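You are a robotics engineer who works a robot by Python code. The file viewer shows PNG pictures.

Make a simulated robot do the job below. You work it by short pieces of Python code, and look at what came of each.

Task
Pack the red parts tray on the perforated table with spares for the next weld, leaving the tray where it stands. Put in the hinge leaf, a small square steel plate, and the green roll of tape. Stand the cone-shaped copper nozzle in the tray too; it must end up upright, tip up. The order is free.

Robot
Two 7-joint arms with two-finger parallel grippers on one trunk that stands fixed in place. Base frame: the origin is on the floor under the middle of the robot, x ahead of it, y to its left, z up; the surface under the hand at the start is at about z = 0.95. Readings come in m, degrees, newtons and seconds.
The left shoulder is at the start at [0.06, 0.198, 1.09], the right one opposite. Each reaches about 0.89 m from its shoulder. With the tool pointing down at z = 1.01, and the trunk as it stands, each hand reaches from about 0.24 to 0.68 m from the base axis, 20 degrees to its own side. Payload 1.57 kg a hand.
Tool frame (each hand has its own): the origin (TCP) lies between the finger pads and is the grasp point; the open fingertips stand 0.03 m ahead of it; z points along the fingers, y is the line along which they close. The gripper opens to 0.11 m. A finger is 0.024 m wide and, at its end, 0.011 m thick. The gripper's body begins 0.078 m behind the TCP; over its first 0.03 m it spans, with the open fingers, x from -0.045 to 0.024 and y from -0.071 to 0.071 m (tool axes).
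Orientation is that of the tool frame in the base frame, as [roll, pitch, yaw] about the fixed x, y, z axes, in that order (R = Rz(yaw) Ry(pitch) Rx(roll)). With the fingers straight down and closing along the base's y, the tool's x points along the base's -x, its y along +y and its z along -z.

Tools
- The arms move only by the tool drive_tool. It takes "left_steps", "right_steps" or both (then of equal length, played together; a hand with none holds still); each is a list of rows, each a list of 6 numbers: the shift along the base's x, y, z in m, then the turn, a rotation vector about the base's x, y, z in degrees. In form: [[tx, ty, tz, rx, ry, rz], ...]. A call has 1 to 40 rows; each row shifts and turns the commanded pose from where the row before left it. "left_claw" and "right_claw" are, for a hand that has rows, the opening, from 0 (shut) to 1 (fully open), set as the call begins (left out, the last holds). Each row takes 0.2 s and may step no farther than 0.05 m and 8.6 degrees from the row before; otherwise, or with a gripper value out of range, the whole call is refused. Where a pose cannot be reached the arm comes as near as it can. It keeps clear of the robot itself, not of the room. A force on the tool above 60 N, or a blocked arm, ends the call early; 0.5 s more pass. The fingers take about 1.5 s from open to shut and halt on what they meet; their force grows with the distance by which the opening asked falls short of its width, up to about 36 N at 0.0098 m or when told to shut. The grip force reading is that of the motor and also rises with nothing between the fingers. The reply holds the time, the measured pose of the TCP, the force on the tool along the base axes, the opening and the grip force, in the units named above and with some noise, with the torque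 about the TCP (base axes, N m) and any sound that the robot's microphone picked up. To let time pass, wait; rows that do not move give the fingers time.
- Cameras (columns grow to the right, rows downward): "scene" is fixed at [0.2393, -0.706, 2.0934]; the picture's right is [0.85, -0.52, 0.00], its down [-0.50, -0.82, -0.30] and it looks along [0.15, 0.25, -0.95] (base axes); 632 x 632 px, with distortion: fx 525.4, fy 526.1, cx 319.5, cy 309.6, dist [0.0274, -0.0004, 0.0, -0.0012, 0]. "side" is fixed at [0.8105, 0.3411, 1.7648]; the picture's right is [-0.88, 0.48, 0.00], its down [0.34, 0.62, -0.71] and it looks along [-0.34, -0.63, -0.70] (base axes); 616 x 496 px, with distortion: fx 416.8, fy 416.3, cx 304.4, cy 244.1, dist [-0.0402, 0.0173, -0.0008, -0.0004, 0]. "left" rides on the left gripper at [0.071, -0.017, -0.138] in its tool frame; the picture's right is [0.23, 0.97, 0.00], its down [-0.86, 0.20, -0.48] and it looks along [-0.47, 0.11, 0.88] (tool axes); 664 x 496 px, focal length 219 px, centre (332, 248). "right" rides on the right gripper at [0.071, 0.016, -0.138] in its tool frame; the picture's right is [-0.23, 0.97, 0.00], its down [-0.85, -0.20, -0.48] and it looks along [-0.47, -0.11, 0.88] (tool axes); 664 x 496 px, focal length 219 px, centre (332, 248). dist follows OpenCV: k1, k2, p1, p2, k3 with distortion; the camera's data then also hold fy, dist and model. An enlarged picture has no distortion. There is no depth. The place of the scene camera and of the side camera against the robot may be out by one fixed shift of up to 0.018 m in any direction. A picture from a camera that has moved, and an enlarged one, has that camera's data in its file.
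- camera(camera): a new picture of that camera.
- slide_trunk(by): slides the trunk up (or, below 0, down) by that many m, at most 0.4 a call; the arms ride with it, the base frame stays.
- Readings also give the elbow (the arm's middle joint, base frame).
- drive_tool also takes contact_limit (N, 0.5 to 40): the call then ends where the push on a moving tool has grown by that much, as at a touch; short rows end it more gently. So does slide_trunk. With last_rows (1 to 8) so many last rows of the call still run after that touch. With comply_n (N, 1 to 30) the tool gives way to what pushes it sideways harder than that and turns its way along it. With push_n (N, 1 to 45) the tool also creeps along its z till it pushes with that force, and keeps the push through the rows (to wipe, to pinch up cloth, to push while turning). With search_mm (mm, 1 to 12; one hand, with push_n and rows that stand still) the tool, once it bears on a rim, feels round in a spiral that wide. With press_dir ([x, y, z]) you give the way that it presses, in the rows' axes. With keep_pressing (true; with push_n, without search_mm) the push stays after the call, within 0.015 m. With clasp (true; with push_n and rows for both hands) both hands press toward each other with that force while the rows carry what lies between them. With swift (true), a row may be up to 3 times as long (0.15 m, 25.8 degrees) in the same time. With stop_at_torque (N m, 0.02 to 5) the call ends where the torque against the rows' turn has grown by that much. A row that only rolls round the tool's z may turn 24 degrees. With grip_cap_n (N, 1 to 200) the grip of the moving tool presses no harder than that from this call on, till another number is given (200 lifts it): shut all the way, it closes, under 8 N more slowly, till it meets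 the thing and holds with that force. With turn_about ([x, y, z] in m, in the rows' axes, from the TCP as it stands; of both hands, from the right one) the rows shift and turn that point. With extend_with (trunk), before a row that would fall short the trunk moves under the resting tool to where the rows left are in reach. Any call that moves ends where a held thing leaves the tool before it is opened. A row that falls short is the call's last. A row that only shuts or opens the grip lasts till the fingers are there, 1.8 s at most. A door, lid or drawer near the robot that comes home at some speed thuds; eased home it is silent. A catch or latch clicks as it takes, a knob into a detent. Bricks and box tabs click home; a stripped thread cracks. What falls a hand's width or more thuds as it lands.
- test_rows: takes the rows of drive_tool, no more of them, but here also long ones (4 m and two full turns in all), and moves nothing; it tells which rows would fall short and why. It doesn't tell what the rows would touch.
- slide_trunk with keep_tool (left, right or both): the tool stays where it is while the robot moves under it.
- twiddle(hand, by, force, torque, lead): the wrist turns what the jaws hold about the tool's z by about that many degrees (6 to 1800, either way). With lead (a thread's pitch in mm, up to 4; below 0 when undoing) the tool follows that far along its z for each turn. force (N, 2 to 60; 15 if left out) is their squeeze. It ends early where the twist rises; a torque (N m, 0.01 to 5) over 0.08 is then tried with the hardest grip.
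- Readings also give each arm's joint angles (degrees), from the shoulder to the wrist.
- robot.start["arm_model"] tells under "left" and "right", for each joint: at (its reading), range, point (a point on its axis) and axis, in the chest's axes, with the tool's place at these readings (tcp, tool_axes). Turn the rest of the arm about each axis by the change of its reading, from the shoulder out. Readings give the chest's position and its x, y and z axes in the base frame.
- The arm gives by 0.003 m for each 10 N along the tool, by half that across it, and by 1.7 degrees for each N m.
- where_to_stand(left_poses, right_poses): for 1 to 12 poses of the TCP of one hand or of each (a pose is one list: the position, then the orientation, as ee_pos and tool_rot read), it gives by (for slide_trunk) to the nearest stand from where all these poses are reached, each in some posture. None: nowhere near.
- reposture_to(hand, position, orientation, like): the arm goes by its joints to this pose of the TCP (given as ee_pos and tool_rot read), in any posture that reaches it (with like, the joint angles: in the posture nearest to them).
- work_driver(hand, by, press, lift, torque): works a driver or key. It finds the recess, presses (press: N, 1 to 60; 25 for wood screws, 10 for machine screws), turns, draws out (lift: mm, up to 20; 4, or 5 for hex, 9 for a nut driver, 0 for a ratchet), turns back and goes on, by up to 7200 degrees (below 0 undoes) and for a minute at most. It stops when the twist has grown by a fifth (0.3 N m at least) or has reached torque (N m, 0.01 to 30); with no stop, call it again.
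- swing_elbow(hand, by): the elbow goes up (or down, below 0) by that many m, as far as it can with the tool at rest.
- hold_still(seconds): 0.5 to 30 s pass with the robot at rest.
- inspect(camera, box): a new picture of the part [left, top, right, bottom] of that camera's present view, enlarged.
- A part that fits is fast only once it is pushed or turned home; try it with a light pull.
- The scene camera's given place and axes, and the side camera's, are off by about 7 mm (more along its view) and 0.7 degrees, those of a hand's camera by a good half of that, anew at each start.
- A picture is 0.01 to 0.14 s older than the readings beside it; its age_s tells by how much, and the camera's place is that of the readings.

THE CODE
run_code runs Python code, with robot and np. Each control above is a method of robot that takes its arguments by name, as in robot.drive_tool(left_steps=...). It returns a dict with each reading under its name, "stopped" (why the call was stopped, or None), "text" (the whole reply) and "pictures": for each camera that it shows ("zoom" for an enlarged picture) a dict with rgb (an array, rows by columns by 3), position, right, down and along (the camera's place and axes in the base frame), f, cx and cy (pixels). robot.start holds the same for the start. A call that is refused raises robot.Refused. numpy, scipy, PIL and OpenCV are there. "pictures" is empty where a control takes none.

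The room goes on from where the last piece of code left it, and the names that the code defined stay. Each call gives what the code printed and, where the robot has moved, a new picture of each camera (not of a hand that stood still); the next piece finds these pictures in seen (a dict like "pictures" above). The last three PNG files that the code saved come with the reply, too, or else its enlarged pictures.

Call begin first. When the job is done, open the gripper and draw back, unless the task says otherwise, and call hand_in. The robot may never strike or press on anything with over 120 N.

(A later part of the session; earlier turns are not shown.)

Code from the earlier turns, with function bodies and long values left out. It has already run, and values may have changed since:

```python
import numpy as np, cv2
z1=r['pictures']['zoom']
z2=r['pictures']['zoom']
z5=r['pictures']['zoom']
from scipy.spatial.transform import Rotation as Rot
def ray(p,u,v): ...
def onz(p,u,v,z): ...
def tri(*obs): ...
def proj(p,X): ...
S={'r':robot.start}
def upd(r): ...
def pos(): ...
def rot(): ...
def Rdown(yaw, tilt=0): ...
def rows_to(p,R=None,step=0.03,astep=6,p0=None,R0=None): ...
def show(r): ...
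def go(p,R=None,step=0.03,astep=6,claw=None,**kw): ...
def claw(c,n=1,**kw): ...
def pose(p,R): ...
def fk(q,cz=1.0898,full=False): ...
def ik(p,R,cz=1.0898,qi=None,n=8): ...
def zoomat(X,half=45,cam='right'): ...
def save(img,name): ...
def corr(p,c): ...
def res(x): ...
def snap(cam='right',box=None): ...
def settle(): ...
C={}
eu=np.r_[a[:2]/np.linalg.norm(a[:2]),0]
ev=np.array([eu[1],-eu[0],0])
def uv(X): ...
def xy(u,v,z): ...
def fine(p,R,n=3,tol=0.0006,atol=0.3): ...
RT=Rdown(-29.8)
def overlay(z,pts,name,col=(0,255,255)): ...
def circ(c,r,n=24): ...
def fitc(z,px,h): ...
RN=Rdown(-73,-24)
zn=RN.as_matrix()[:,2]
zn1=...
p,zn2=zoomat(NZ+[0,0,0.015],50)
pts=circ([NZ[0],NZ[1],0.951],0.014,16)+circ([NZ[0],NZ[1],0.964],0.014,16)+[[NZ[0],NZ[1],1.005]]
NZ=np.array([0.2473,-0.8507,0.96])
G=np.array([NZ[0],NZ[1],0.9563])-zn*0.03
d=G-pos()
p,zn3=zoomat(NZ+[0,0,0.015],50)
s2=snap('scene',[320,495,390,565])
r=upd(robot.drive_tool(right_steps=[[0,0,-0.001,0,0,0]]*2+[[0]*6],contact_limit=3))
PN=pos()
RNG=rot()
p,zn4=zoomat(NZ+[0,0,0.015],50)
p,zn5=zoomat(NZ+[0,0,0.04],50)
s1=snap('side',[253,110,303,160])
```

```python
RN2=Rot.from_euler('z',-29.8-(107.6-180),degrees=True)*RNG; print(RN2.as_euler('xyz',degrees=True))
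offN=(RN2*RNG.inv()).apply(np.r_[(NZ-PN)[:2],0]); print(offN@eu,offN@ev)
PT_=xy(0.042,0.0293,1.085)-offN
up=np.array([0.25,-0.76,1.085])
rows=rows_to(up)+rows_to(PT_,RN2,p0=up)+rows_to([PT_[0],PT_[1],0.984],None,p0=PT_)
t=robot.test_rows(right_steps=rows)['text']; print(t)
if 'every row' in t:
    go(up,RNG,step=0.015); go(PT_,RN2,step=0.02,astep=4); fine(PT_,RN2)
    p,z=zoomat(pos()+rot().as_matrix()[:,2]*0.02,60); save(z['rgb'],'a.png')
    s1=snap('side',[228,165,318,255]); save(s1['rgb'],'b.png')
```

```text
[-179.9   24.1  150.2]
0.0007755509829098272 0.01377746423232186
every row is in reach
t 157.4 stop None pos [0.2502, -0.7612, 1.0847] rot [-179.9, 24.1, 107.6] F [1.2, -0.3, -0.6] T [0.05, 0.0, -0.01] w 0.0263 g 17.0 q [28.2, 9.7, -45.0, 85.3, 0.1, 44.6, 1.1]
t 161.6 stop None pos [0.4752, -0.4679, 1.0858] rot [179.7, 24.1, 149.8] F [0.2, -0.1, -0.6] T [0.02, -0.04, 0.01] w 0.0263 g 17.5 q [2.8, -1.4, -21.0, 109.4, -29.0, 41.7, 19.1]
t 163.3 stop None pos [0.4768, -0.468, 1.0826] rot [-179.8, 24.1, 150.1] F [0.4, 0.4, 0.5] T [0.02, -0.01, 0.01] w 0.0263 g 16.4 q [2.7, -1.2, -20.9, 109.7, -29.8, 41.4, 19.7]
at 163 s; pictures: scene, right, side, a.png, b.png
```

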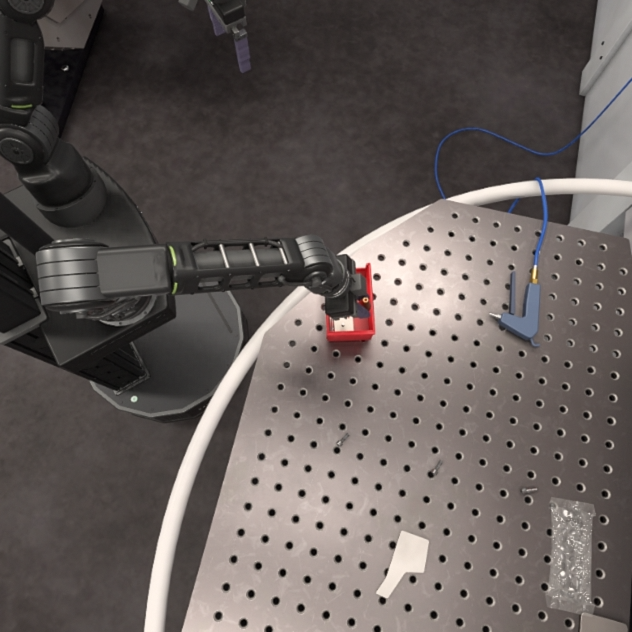

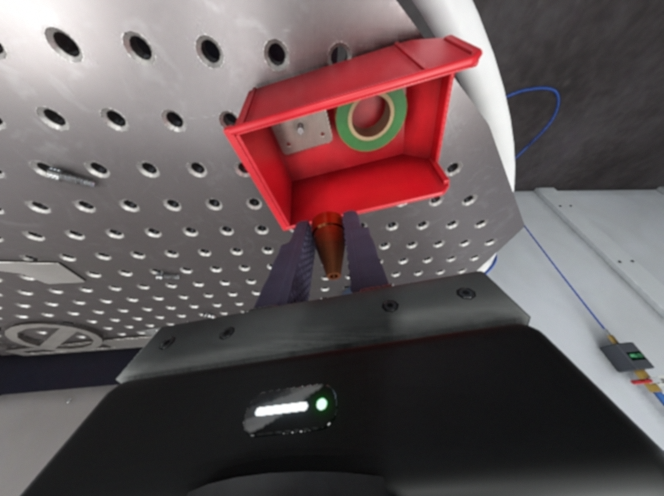

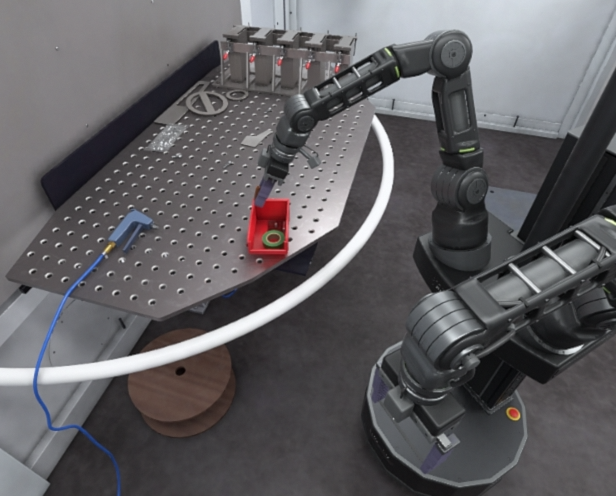

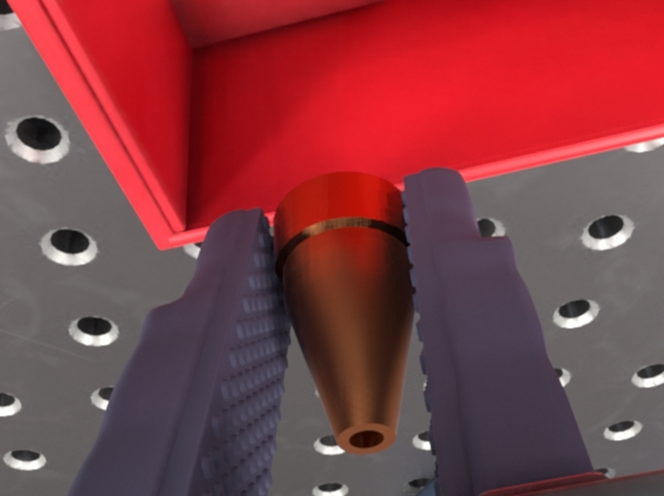

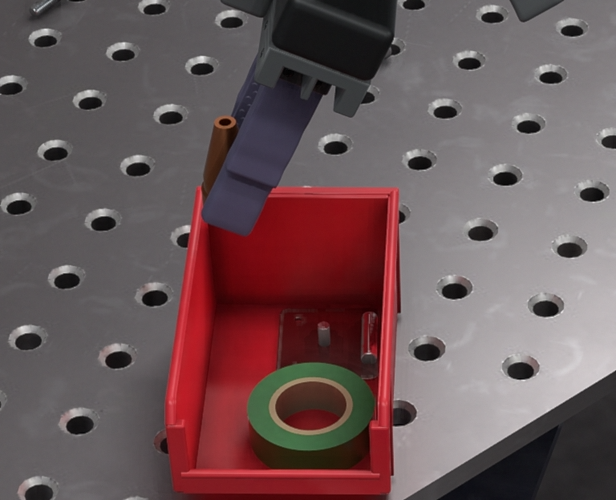

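```python
def dirtool(z,u,v): o,d=ray(z,u,v); return z['R'].T@d
print(dirtool(zn4,351,398),dirtool(z,366,438))
print(dirtool(zn4,322,132),dirtool(z,342,218))
go(xy(0.042,0.024,1.06)-offN,None,step=0.008)
go(xy(0.042,0.024,0.995)-offN,None,step=0.005,contact_limit=3); settle(); print(uv(pos()+offN))
p,z=zoomat(pos()+rot().as_matrix()[:,2]*0.02,60); save(z['rgb'],'a.png')
s1=snap('side',[243,192,293,242]); save(s1['rgb'],'b.png')
s2=snap('scene',[325,290,380,345]); save(s2['rgb'],'c.png')
```

```text
[-0.5724 -0.1345  0.8089] [-0.5734 -0.1337  0.8083]
[-0.3597 -0.11    0.9265] [-0.3622 -0.1096  0.9256]
t 164.4 stop None pos [0.4725, -0.4636, 1.0611] rot [-179.8, 24.1, 150.1] F [-0.4, 1.6, -0.7] T [0.0, 0.0, 0.0] w 0.0263 g 17.3 q [3.4, -0.5, -21.4, 113.1, -31.3, 37.3, 21.3]
t 167.5 stop None pos [0.4699, -0.4661, 0.996] rot [-179.8, 24.1, 150.1] F [0.3, 0.5, -1.0] T [0.01, 0.01, 0.02] w 0.0263 g 16.6 q [5.9, 5.8, -23.5, 117.3, -32.7, 26.0, 23.1]
[0.0403 0.0232 0.9961]
at 168 s; pictures: scene, right, side, a.png, b.png, c.png
```

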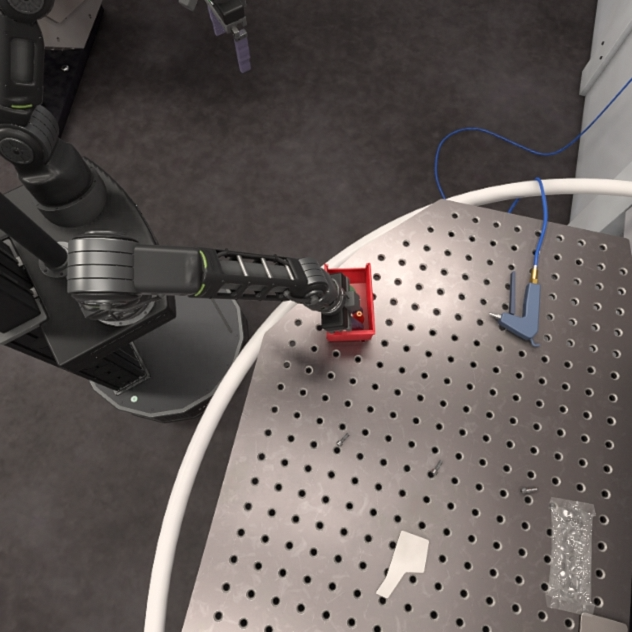

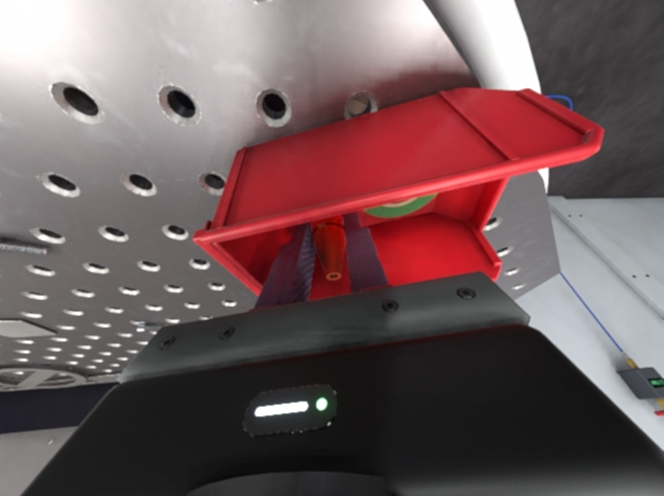

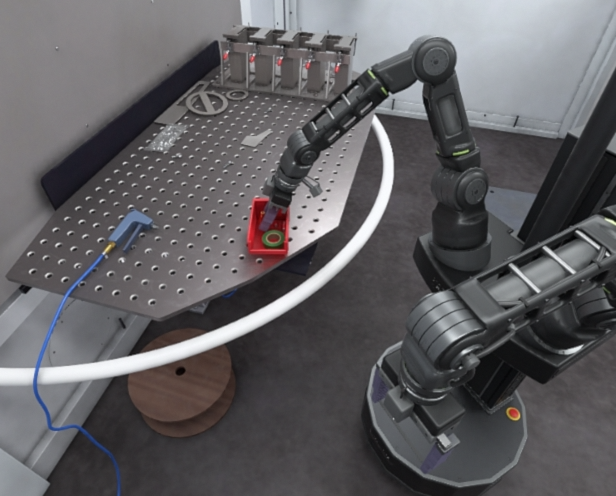

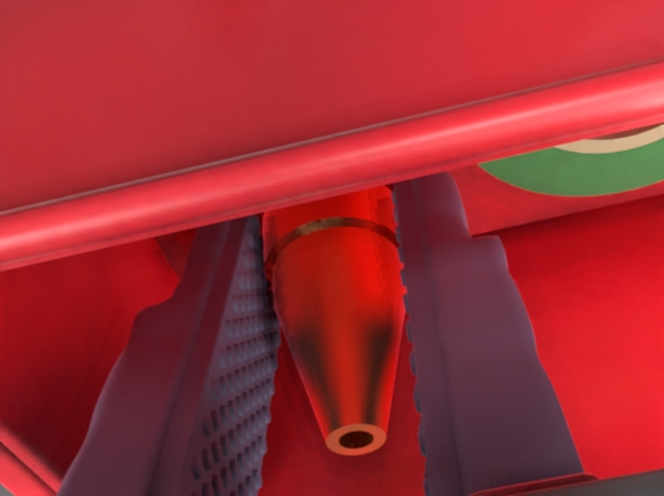

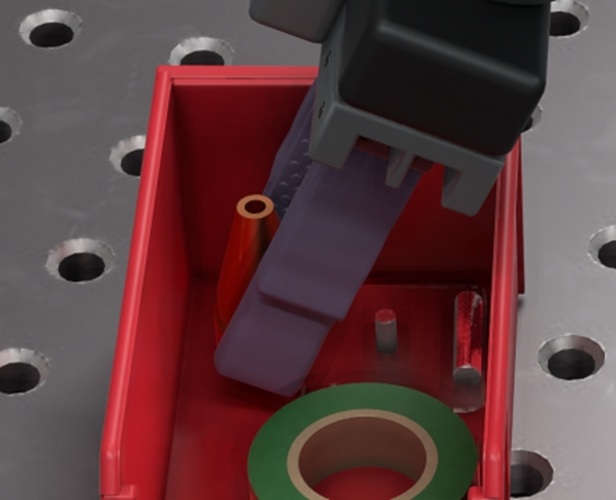

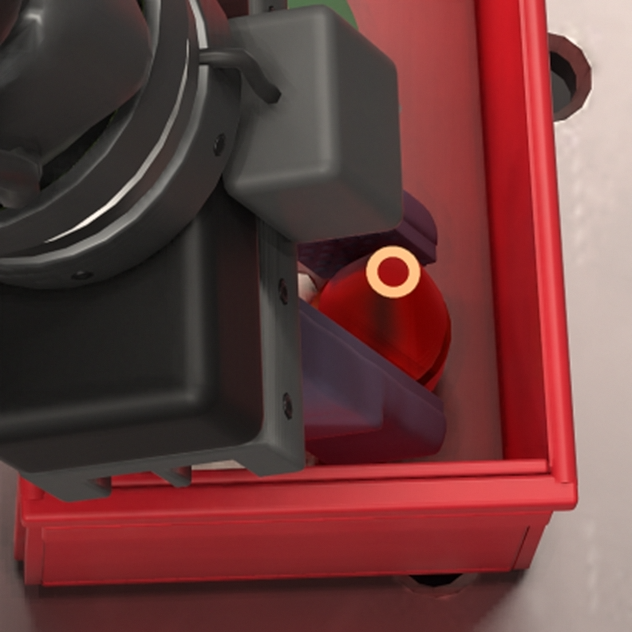

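```python
d=0.006*ev+0.001*eu
r=upd(robot.drive_tool(right_steps=[[float(d[0]/4),float(d[1]/4),0,0,0,0]]*4+[[0,0,-0.0015,0,0,0]]*4+[[0]*6]*2,contact_limit=3)); show(r); print(uv(pos()+offN))
s1=snap('side',[243,192,293,242]); save(s1['rgb'],'b.png')
s2=snap('scene',[325,290,380,345]); save(s2['rgb'],'c.png')
```

```text
t 170.2 stop None pos [0.4761, -0.4679, 0.9905] rot [-179.8, 24.1, 150.1] F [0.3, 0.5, 0.2] T [-0.02, -0.03, 0.0] w 0.0263 g 17.0 q [6.4, 7.5, -23.5, 116.3, -31.8, 25.1, 22.6]
[0.0418 0.0294 0.9905]
at 170 s; pictures: scene, right, side, b.png, c.png
```

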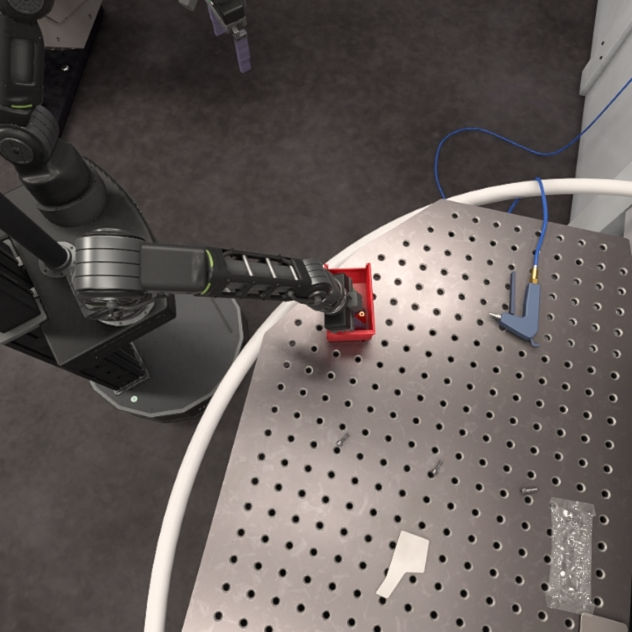

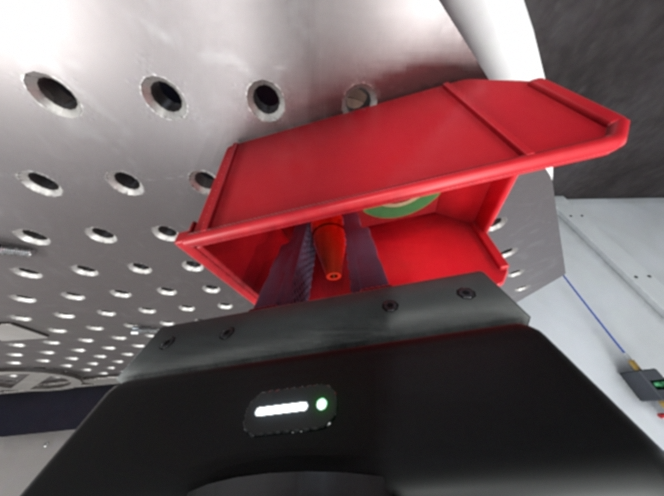

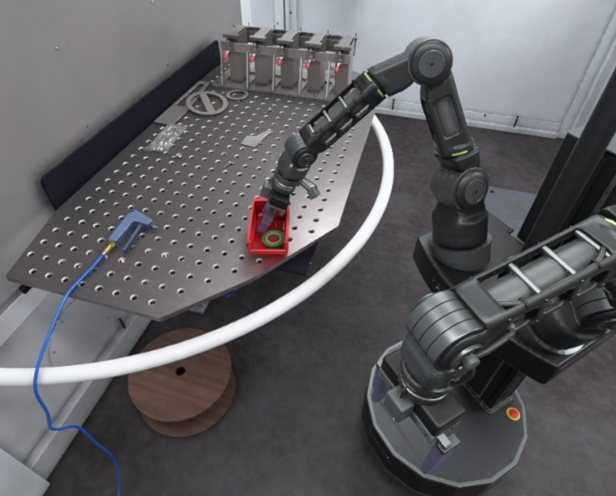

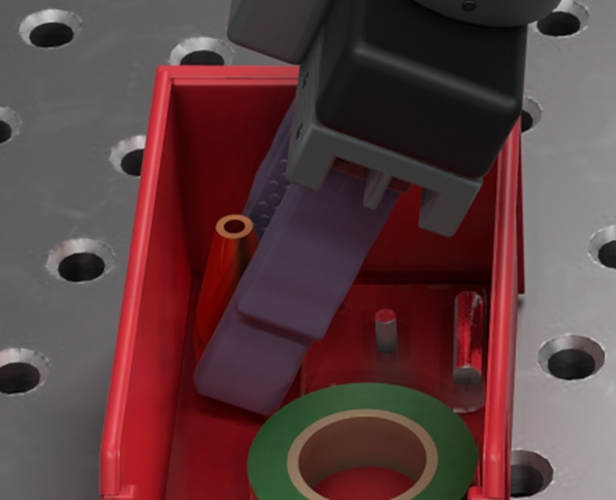

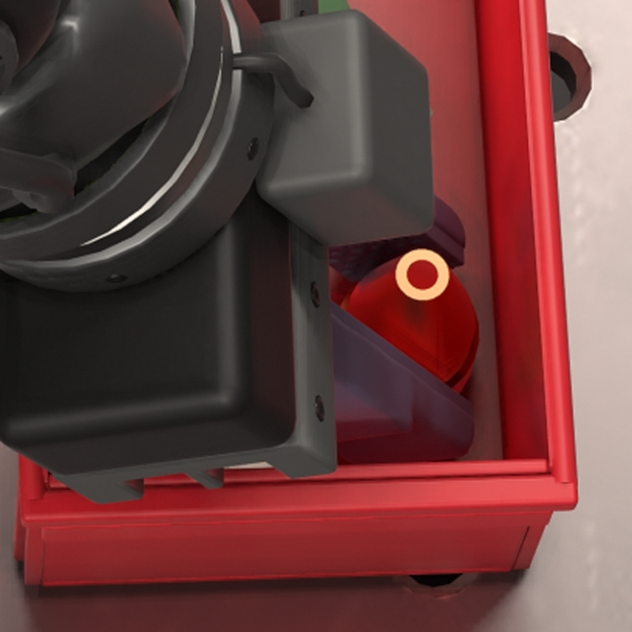

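```python
d=0.001*ev
r=upd(robot.drive_tool(right_steps=[[float(d[0]),float(d[1]),-0.0005,0,0,0]]+[[0,0,-0.0006,0,0,0]]*16,contact_limit=2.5)); show(r); print(uv(pos()+offN))
r=upd(robot.hold_still(seconds=0.7)); show(r)
p,z=zoomat(pos()+rot().as_matrix()[:,2]*0.02,60); save(z['rgb'],'a.png')
s1=snap('side',[243,192,293,242]); save(s1['rgb'],'b.png')
s2=snap('scene',[325,290,380,345]); save(s2['rgb'],'c.png')
```

```text
t 172.6 stop stopped in row 9 (right hand): the force on the tool changed by as much as was asked; the commanded pose now lies on the row's line, as far along as the tool got pos [0.4766, -0.467, 0.9856] rot [-179.8, 24.1, 150.1] F [0.3, 0.4, 0.9] T [0.05, 0.01, 0.02] w 0.0263 g 17.4 q [6.5, 8.3, -23.6, 116.2, -31.8, 24.4, 22.7]
[0.0429 0.0294 0.9856]
t 173.3 stop None pos [0.4766, -0.467, 0.9856] rot [-179.8, 24.1, 150.1] F [-0.2, 0.6, -0.2] T [0.0, -0.02, -0.04] w 0.0263 g 16.8 q [6.5, 8.3, -23.6, 116.2, -31.8, 24.4, 22.7]
at 173 s; pictures: scene, right, side, a.png, b.png, c.png
```

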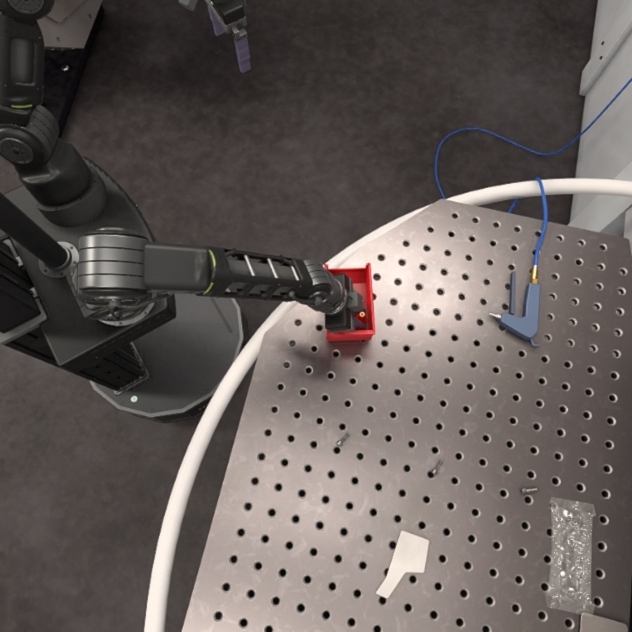

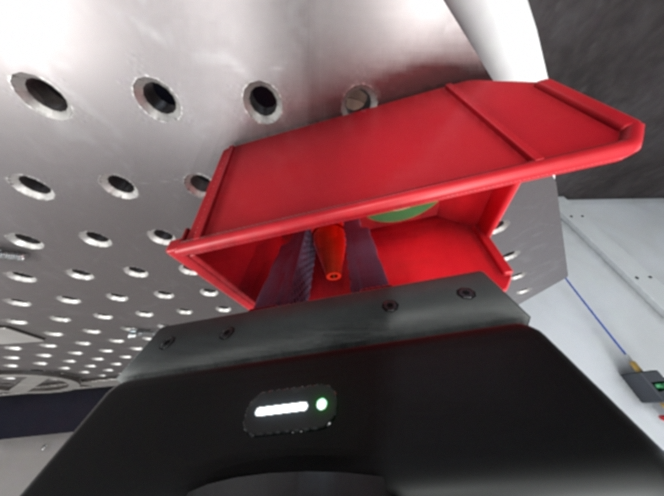

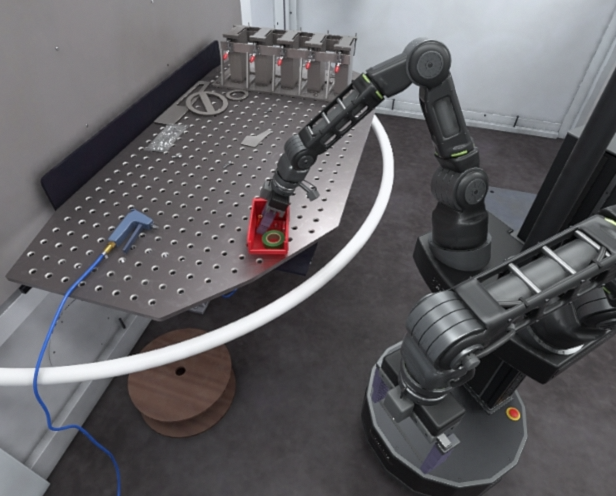

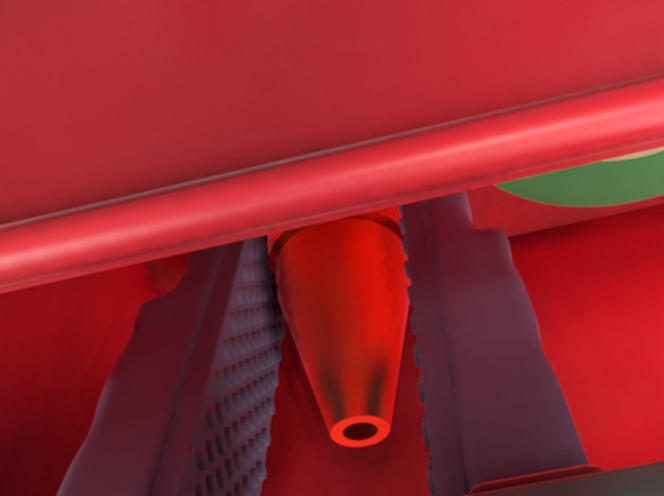

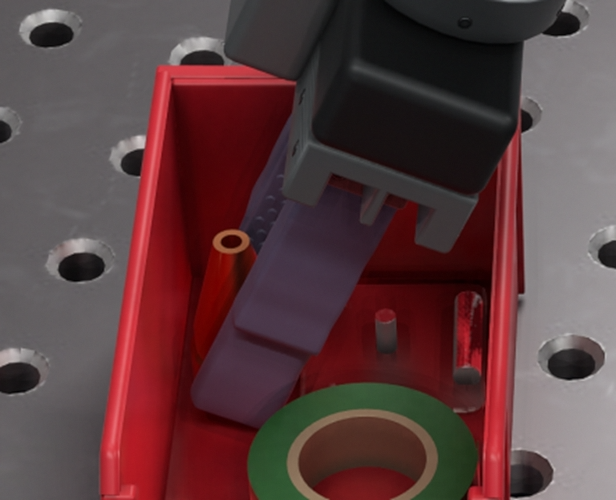

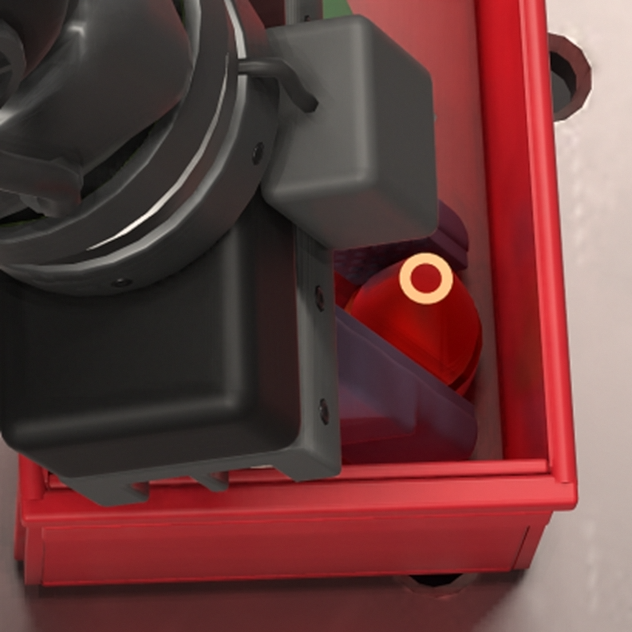

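```python
claw(0.0,n=3,grip_cap_n=6)
claw(0.32,n=1); settle(); show(S['r'])
p,z=zoomat(pos()+rot().as_matrix()[:,2]*0.02,60); save(z['rgb'],'a.png')
s1=snap('side',[243,192,293,242]); save(s1['rgb'],'b.png')
s2=snap('scene',[325,290,380,345]); save(s2['rgb'],'c.png')
```

```text
t 173.9 stop None pos [0.4768, -0.4671, 0.9856] rot [-179.8, 24.0, 150.1] F [-0.8, -1.0, 0.2] T [-0.01, 0.02, 0.01] w 0.0267 g 8.3 q [6.6, 8.4, -23.5, 116.1, -31.6, 24.5, 22.5]
t 174.7 stop None pos [0.477, -0.4671, 0.9856] rot [-179.8, 24.0, 150.2] F [0.4, 0.5, 0.0] T [0.02, -0.03, -0.01] w 0.0358 g 0.0 q [6.6, 8.4, -23.5, 116.0, -31.4, 24.6, 22.4]
t 175.2 stop None pos [0.477, -0.4671, 0.9856] rot [-179.8, 24.0, 150.2] F [0.0, 0.2, 0.1] T [0.01, 0.01, -0.01] w 0.0358 g 0.0 q [6.6, 8.4, -23.5, 116.0, -31.4, 24.6, 22.4]
at 175 s; pictures: scene, right, side, a.png, b.png, c.png
```

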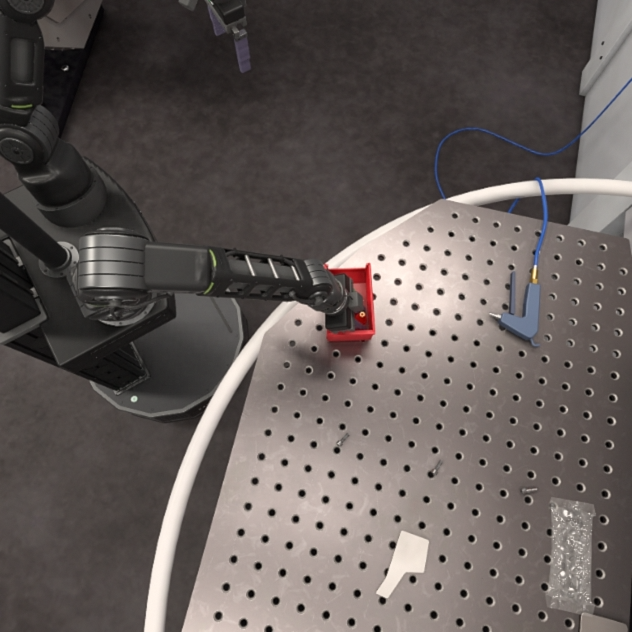

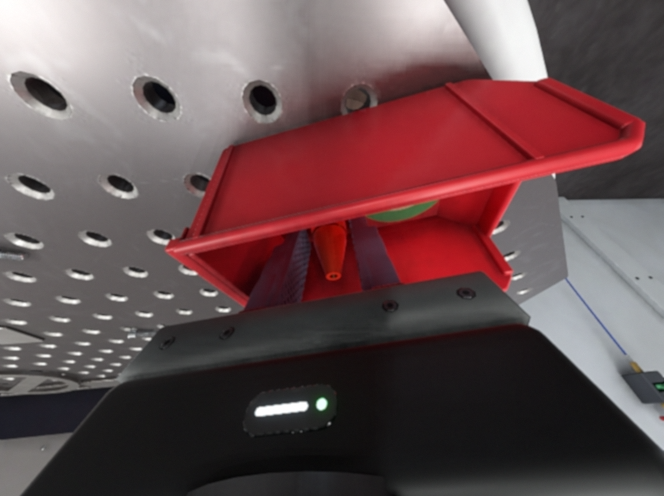

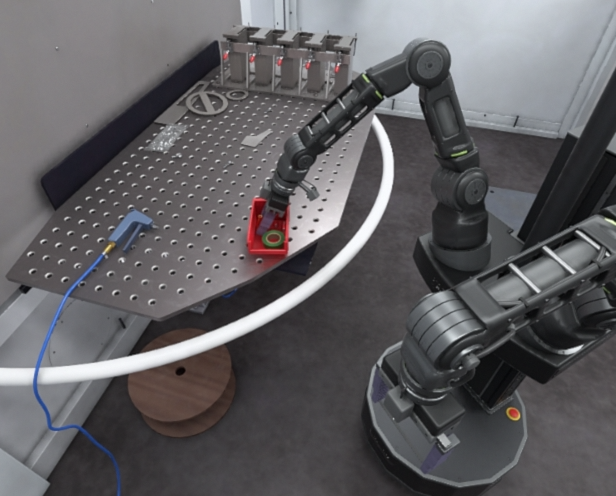

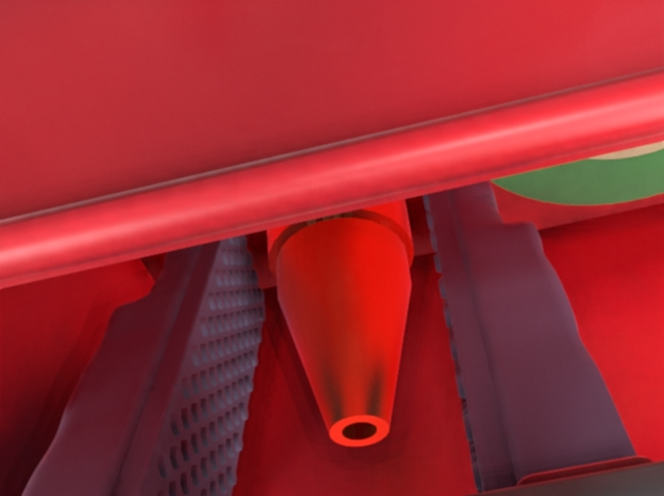

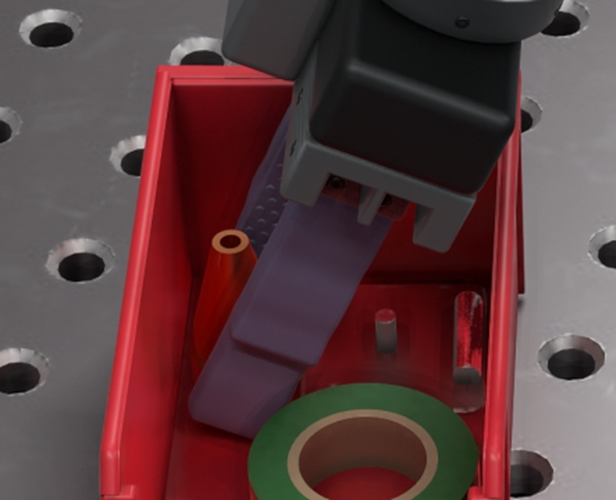

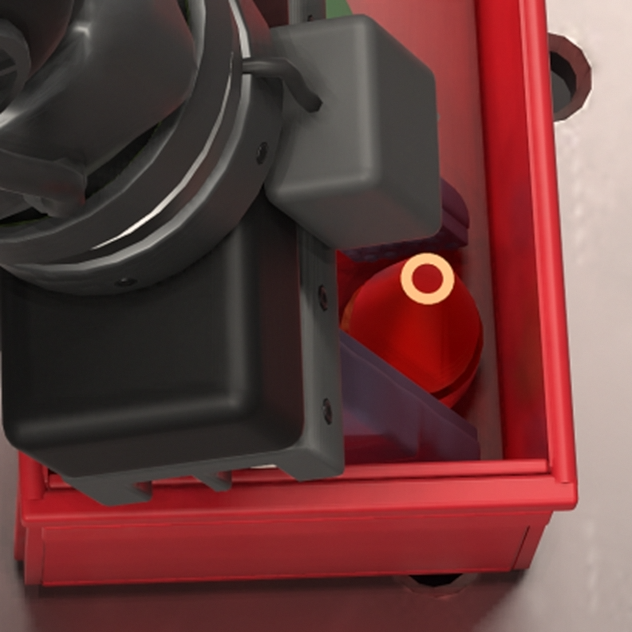

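```python
d=-0.0002*ev
r=upd(robot.drive_tool(right_steps=[[float(d[0]),float(d[1]),0.002,0,0,0]]*10+[[float(d[0]),float(d[1]),0.005,0,0,0]]*10,contact_limit=3)); show(r)
if not r['stopped']:
    go([pos()[0],pos()[1],1.11],None,step=0.015)
    go(xy(0.06,0.04,1.115),RT,claw=1.0,astep=5); settle()
    p,z=zoomat(xy(0.07,0,0.97),100); overlay(z,[v[0] for v in C.values()],'o.png')
s1=snap('side',[228,180,318,270]); save(s1['rgb'],'b.png')
```

```text
t 179.6 stop None pos [0.4723, -0.4645, 1.0559] rot [-179.8, 24.0, 150.2] F [-0.8, 0.6, 0.9] T [0.02, 0.02, -0.01] w 0.0358 g 0.0 q [4.1, 0.2, -21.3, 113.0, -30.8, 36.6, 20.9]
t 180.9 stop None pos [0.4729, -0.4658, 1.11] rot [-179.8, 24.0, 150.2] F [0.2, -0.3, 0.7] T [-0.03, 0.02, -0.01] w 0.0358 g 0.0 q [2.6, -3.4, -19.3, 107.7, -29.5, 46.0, 19.1]
t 182.3 stop None pos [0.5052, -0.4648, 1.1149] rot [179.8, 0.2, 150.1] F [0.1, 0.1, 0.0] T [0.0, -0.05, 0.02] w 0.1098 g 0.0 q [6.9, 20.6, -19.7, 72.5, -11.4, 79.2, 6.2]
at 183 s; pictures: scene, right, side, o.png, b.png
```

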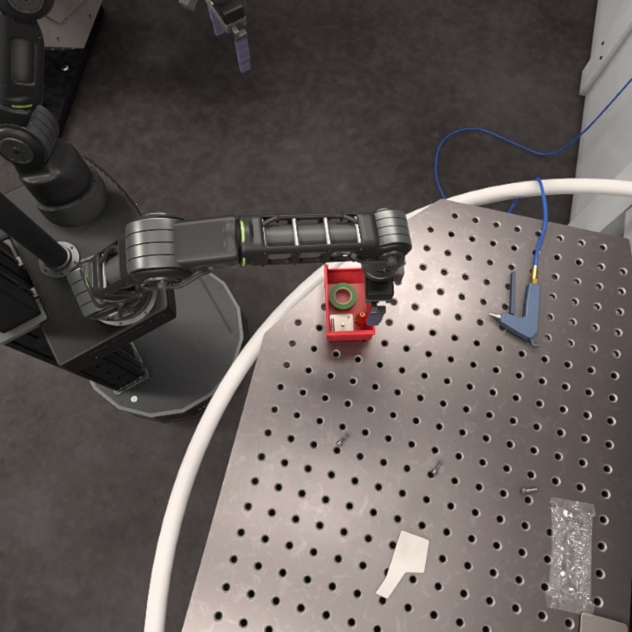

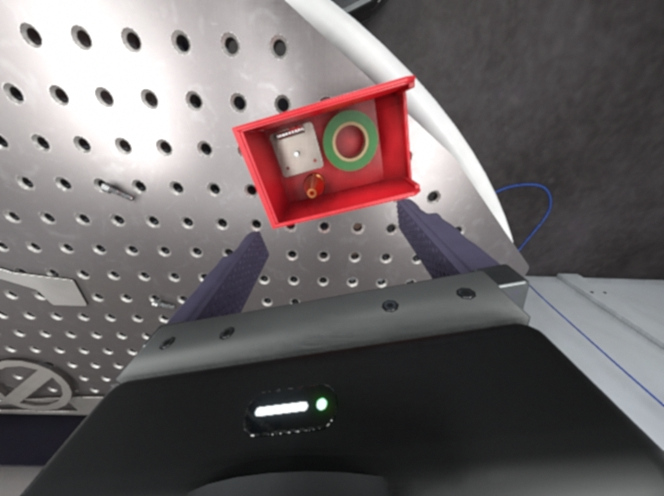

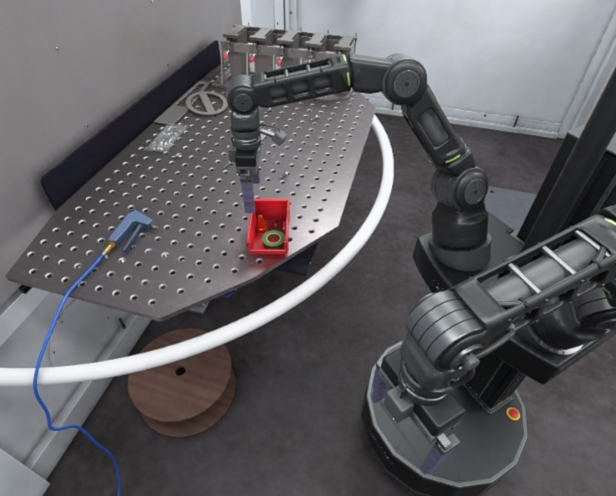

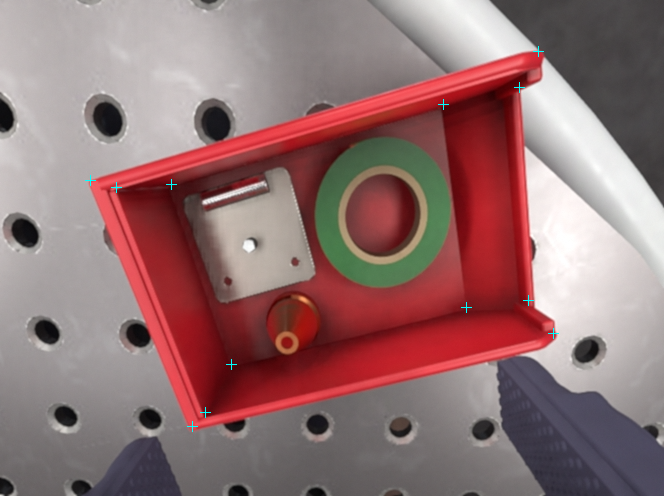

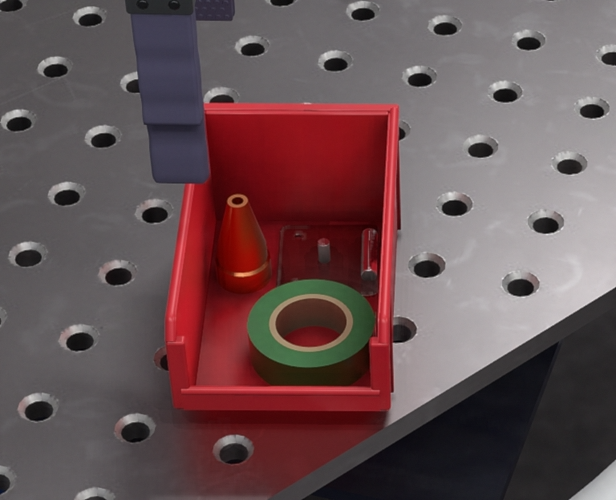

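```python
go([0.30,-0.53,1.14],Rdown(-15),step=0.025)
go([0.19,-0.575,1.14],Rdown(0),step=0.025,grip_cap_n=200)
upd(robot.hold_still(seconds=3))
s=snap('scene'); a=robot.start['pictures']['scene']['rgb']
df=np.abs(s['rgb'].astype(int)-a.astype(int)).max(2)
save(np.hstack([s['rgb'],np.repeat(np.clip(df*3,0,255)[...,None],3,2)]),'d.png')
s2=snap('scene',[270,250,390,390]); save(np.hstack([z1['rgb'],s2['rgb']]),'c.png')
s1=snap('side',[228,180,318,270]); save(s1['rgb'],'b.png')
```

```text
t 185.0 stop None pos [0.2995, -0.5272, 1.1382] rot [179.9, 0.1, 165.0] F [-0.1, -1.1, 0.2] T [-0.01, 0.02, 0.0] w 0.1098 g 0.1 q [13.7, -9.2, -25.6, 98.4, -19.7, 77.5, -22.3]
t 186.5 stop None pos [0.19, -0.5777, 1.1419] rot [-179.8, -0.2, -179.8] F [-0.1, -0.4, 0.4] T [-0.02, 0.03, -0.01] w 0.1098 g 0.0 q [17.2, -17.3, -35.7, 99.5, -22.6, 78.6, -51.9]
at 189 s; pictures: scene, right, side, d.png, c.png, b.png
```

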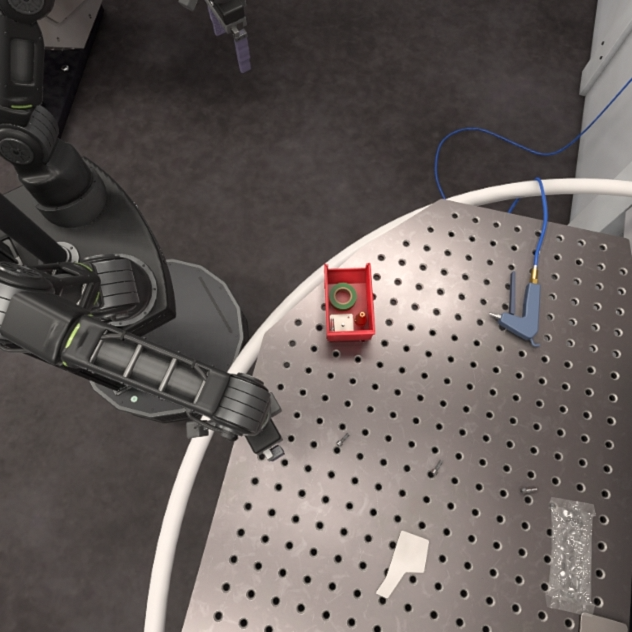

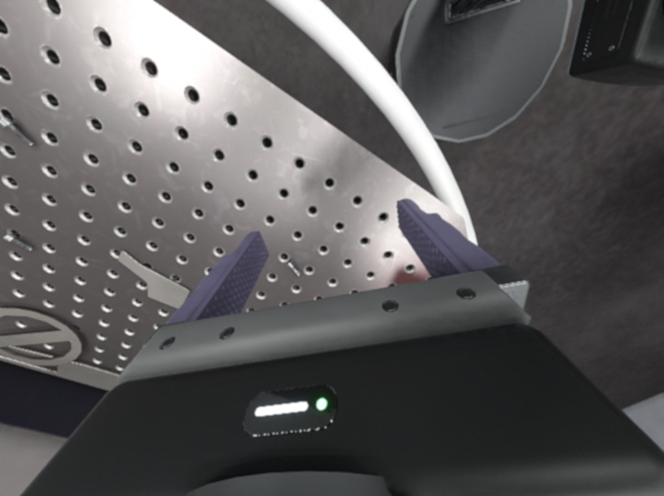

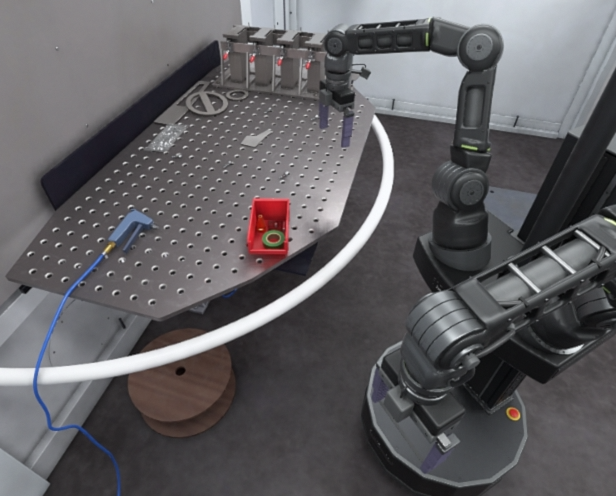

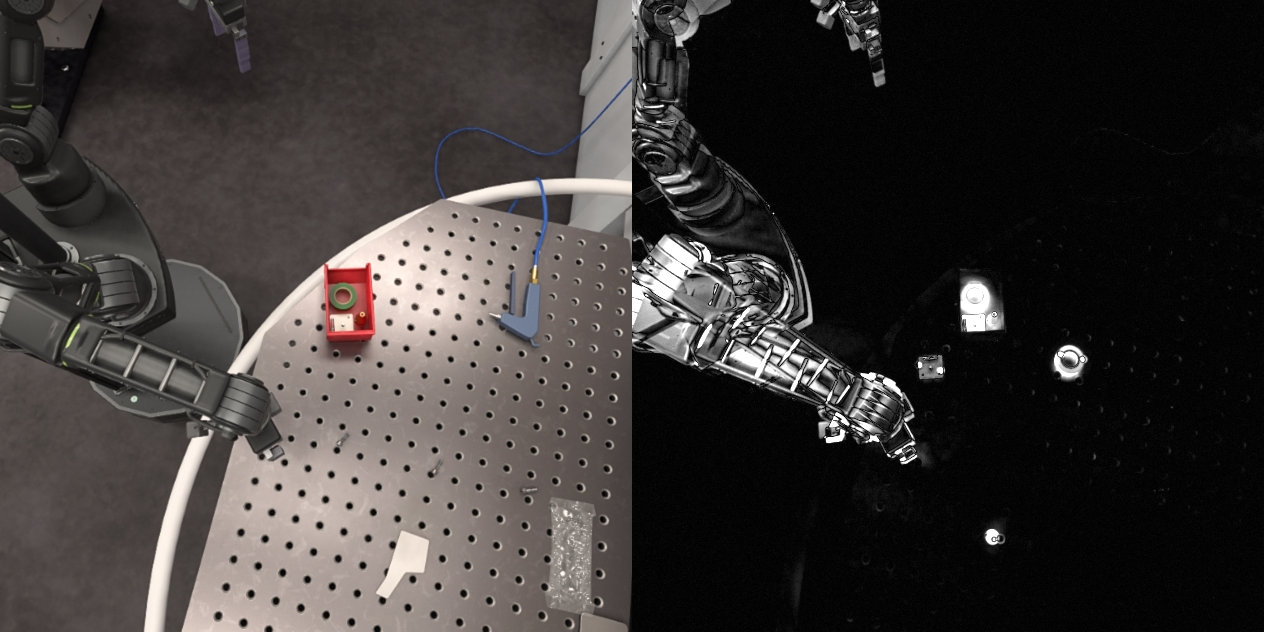

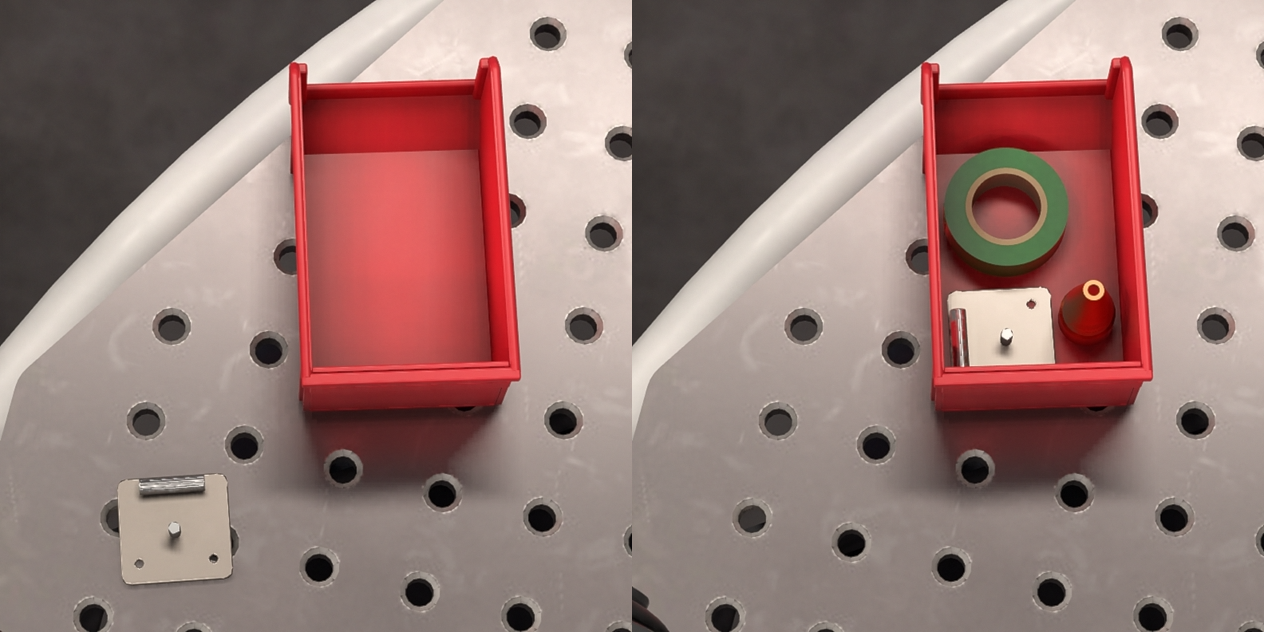

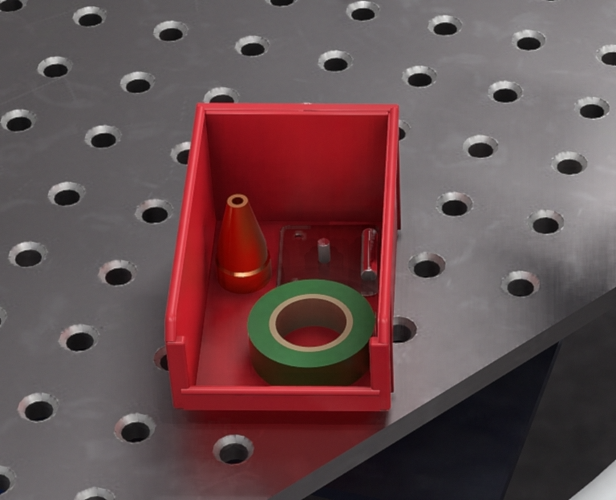

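Request:
hand_in()

```text
Handed in.
```

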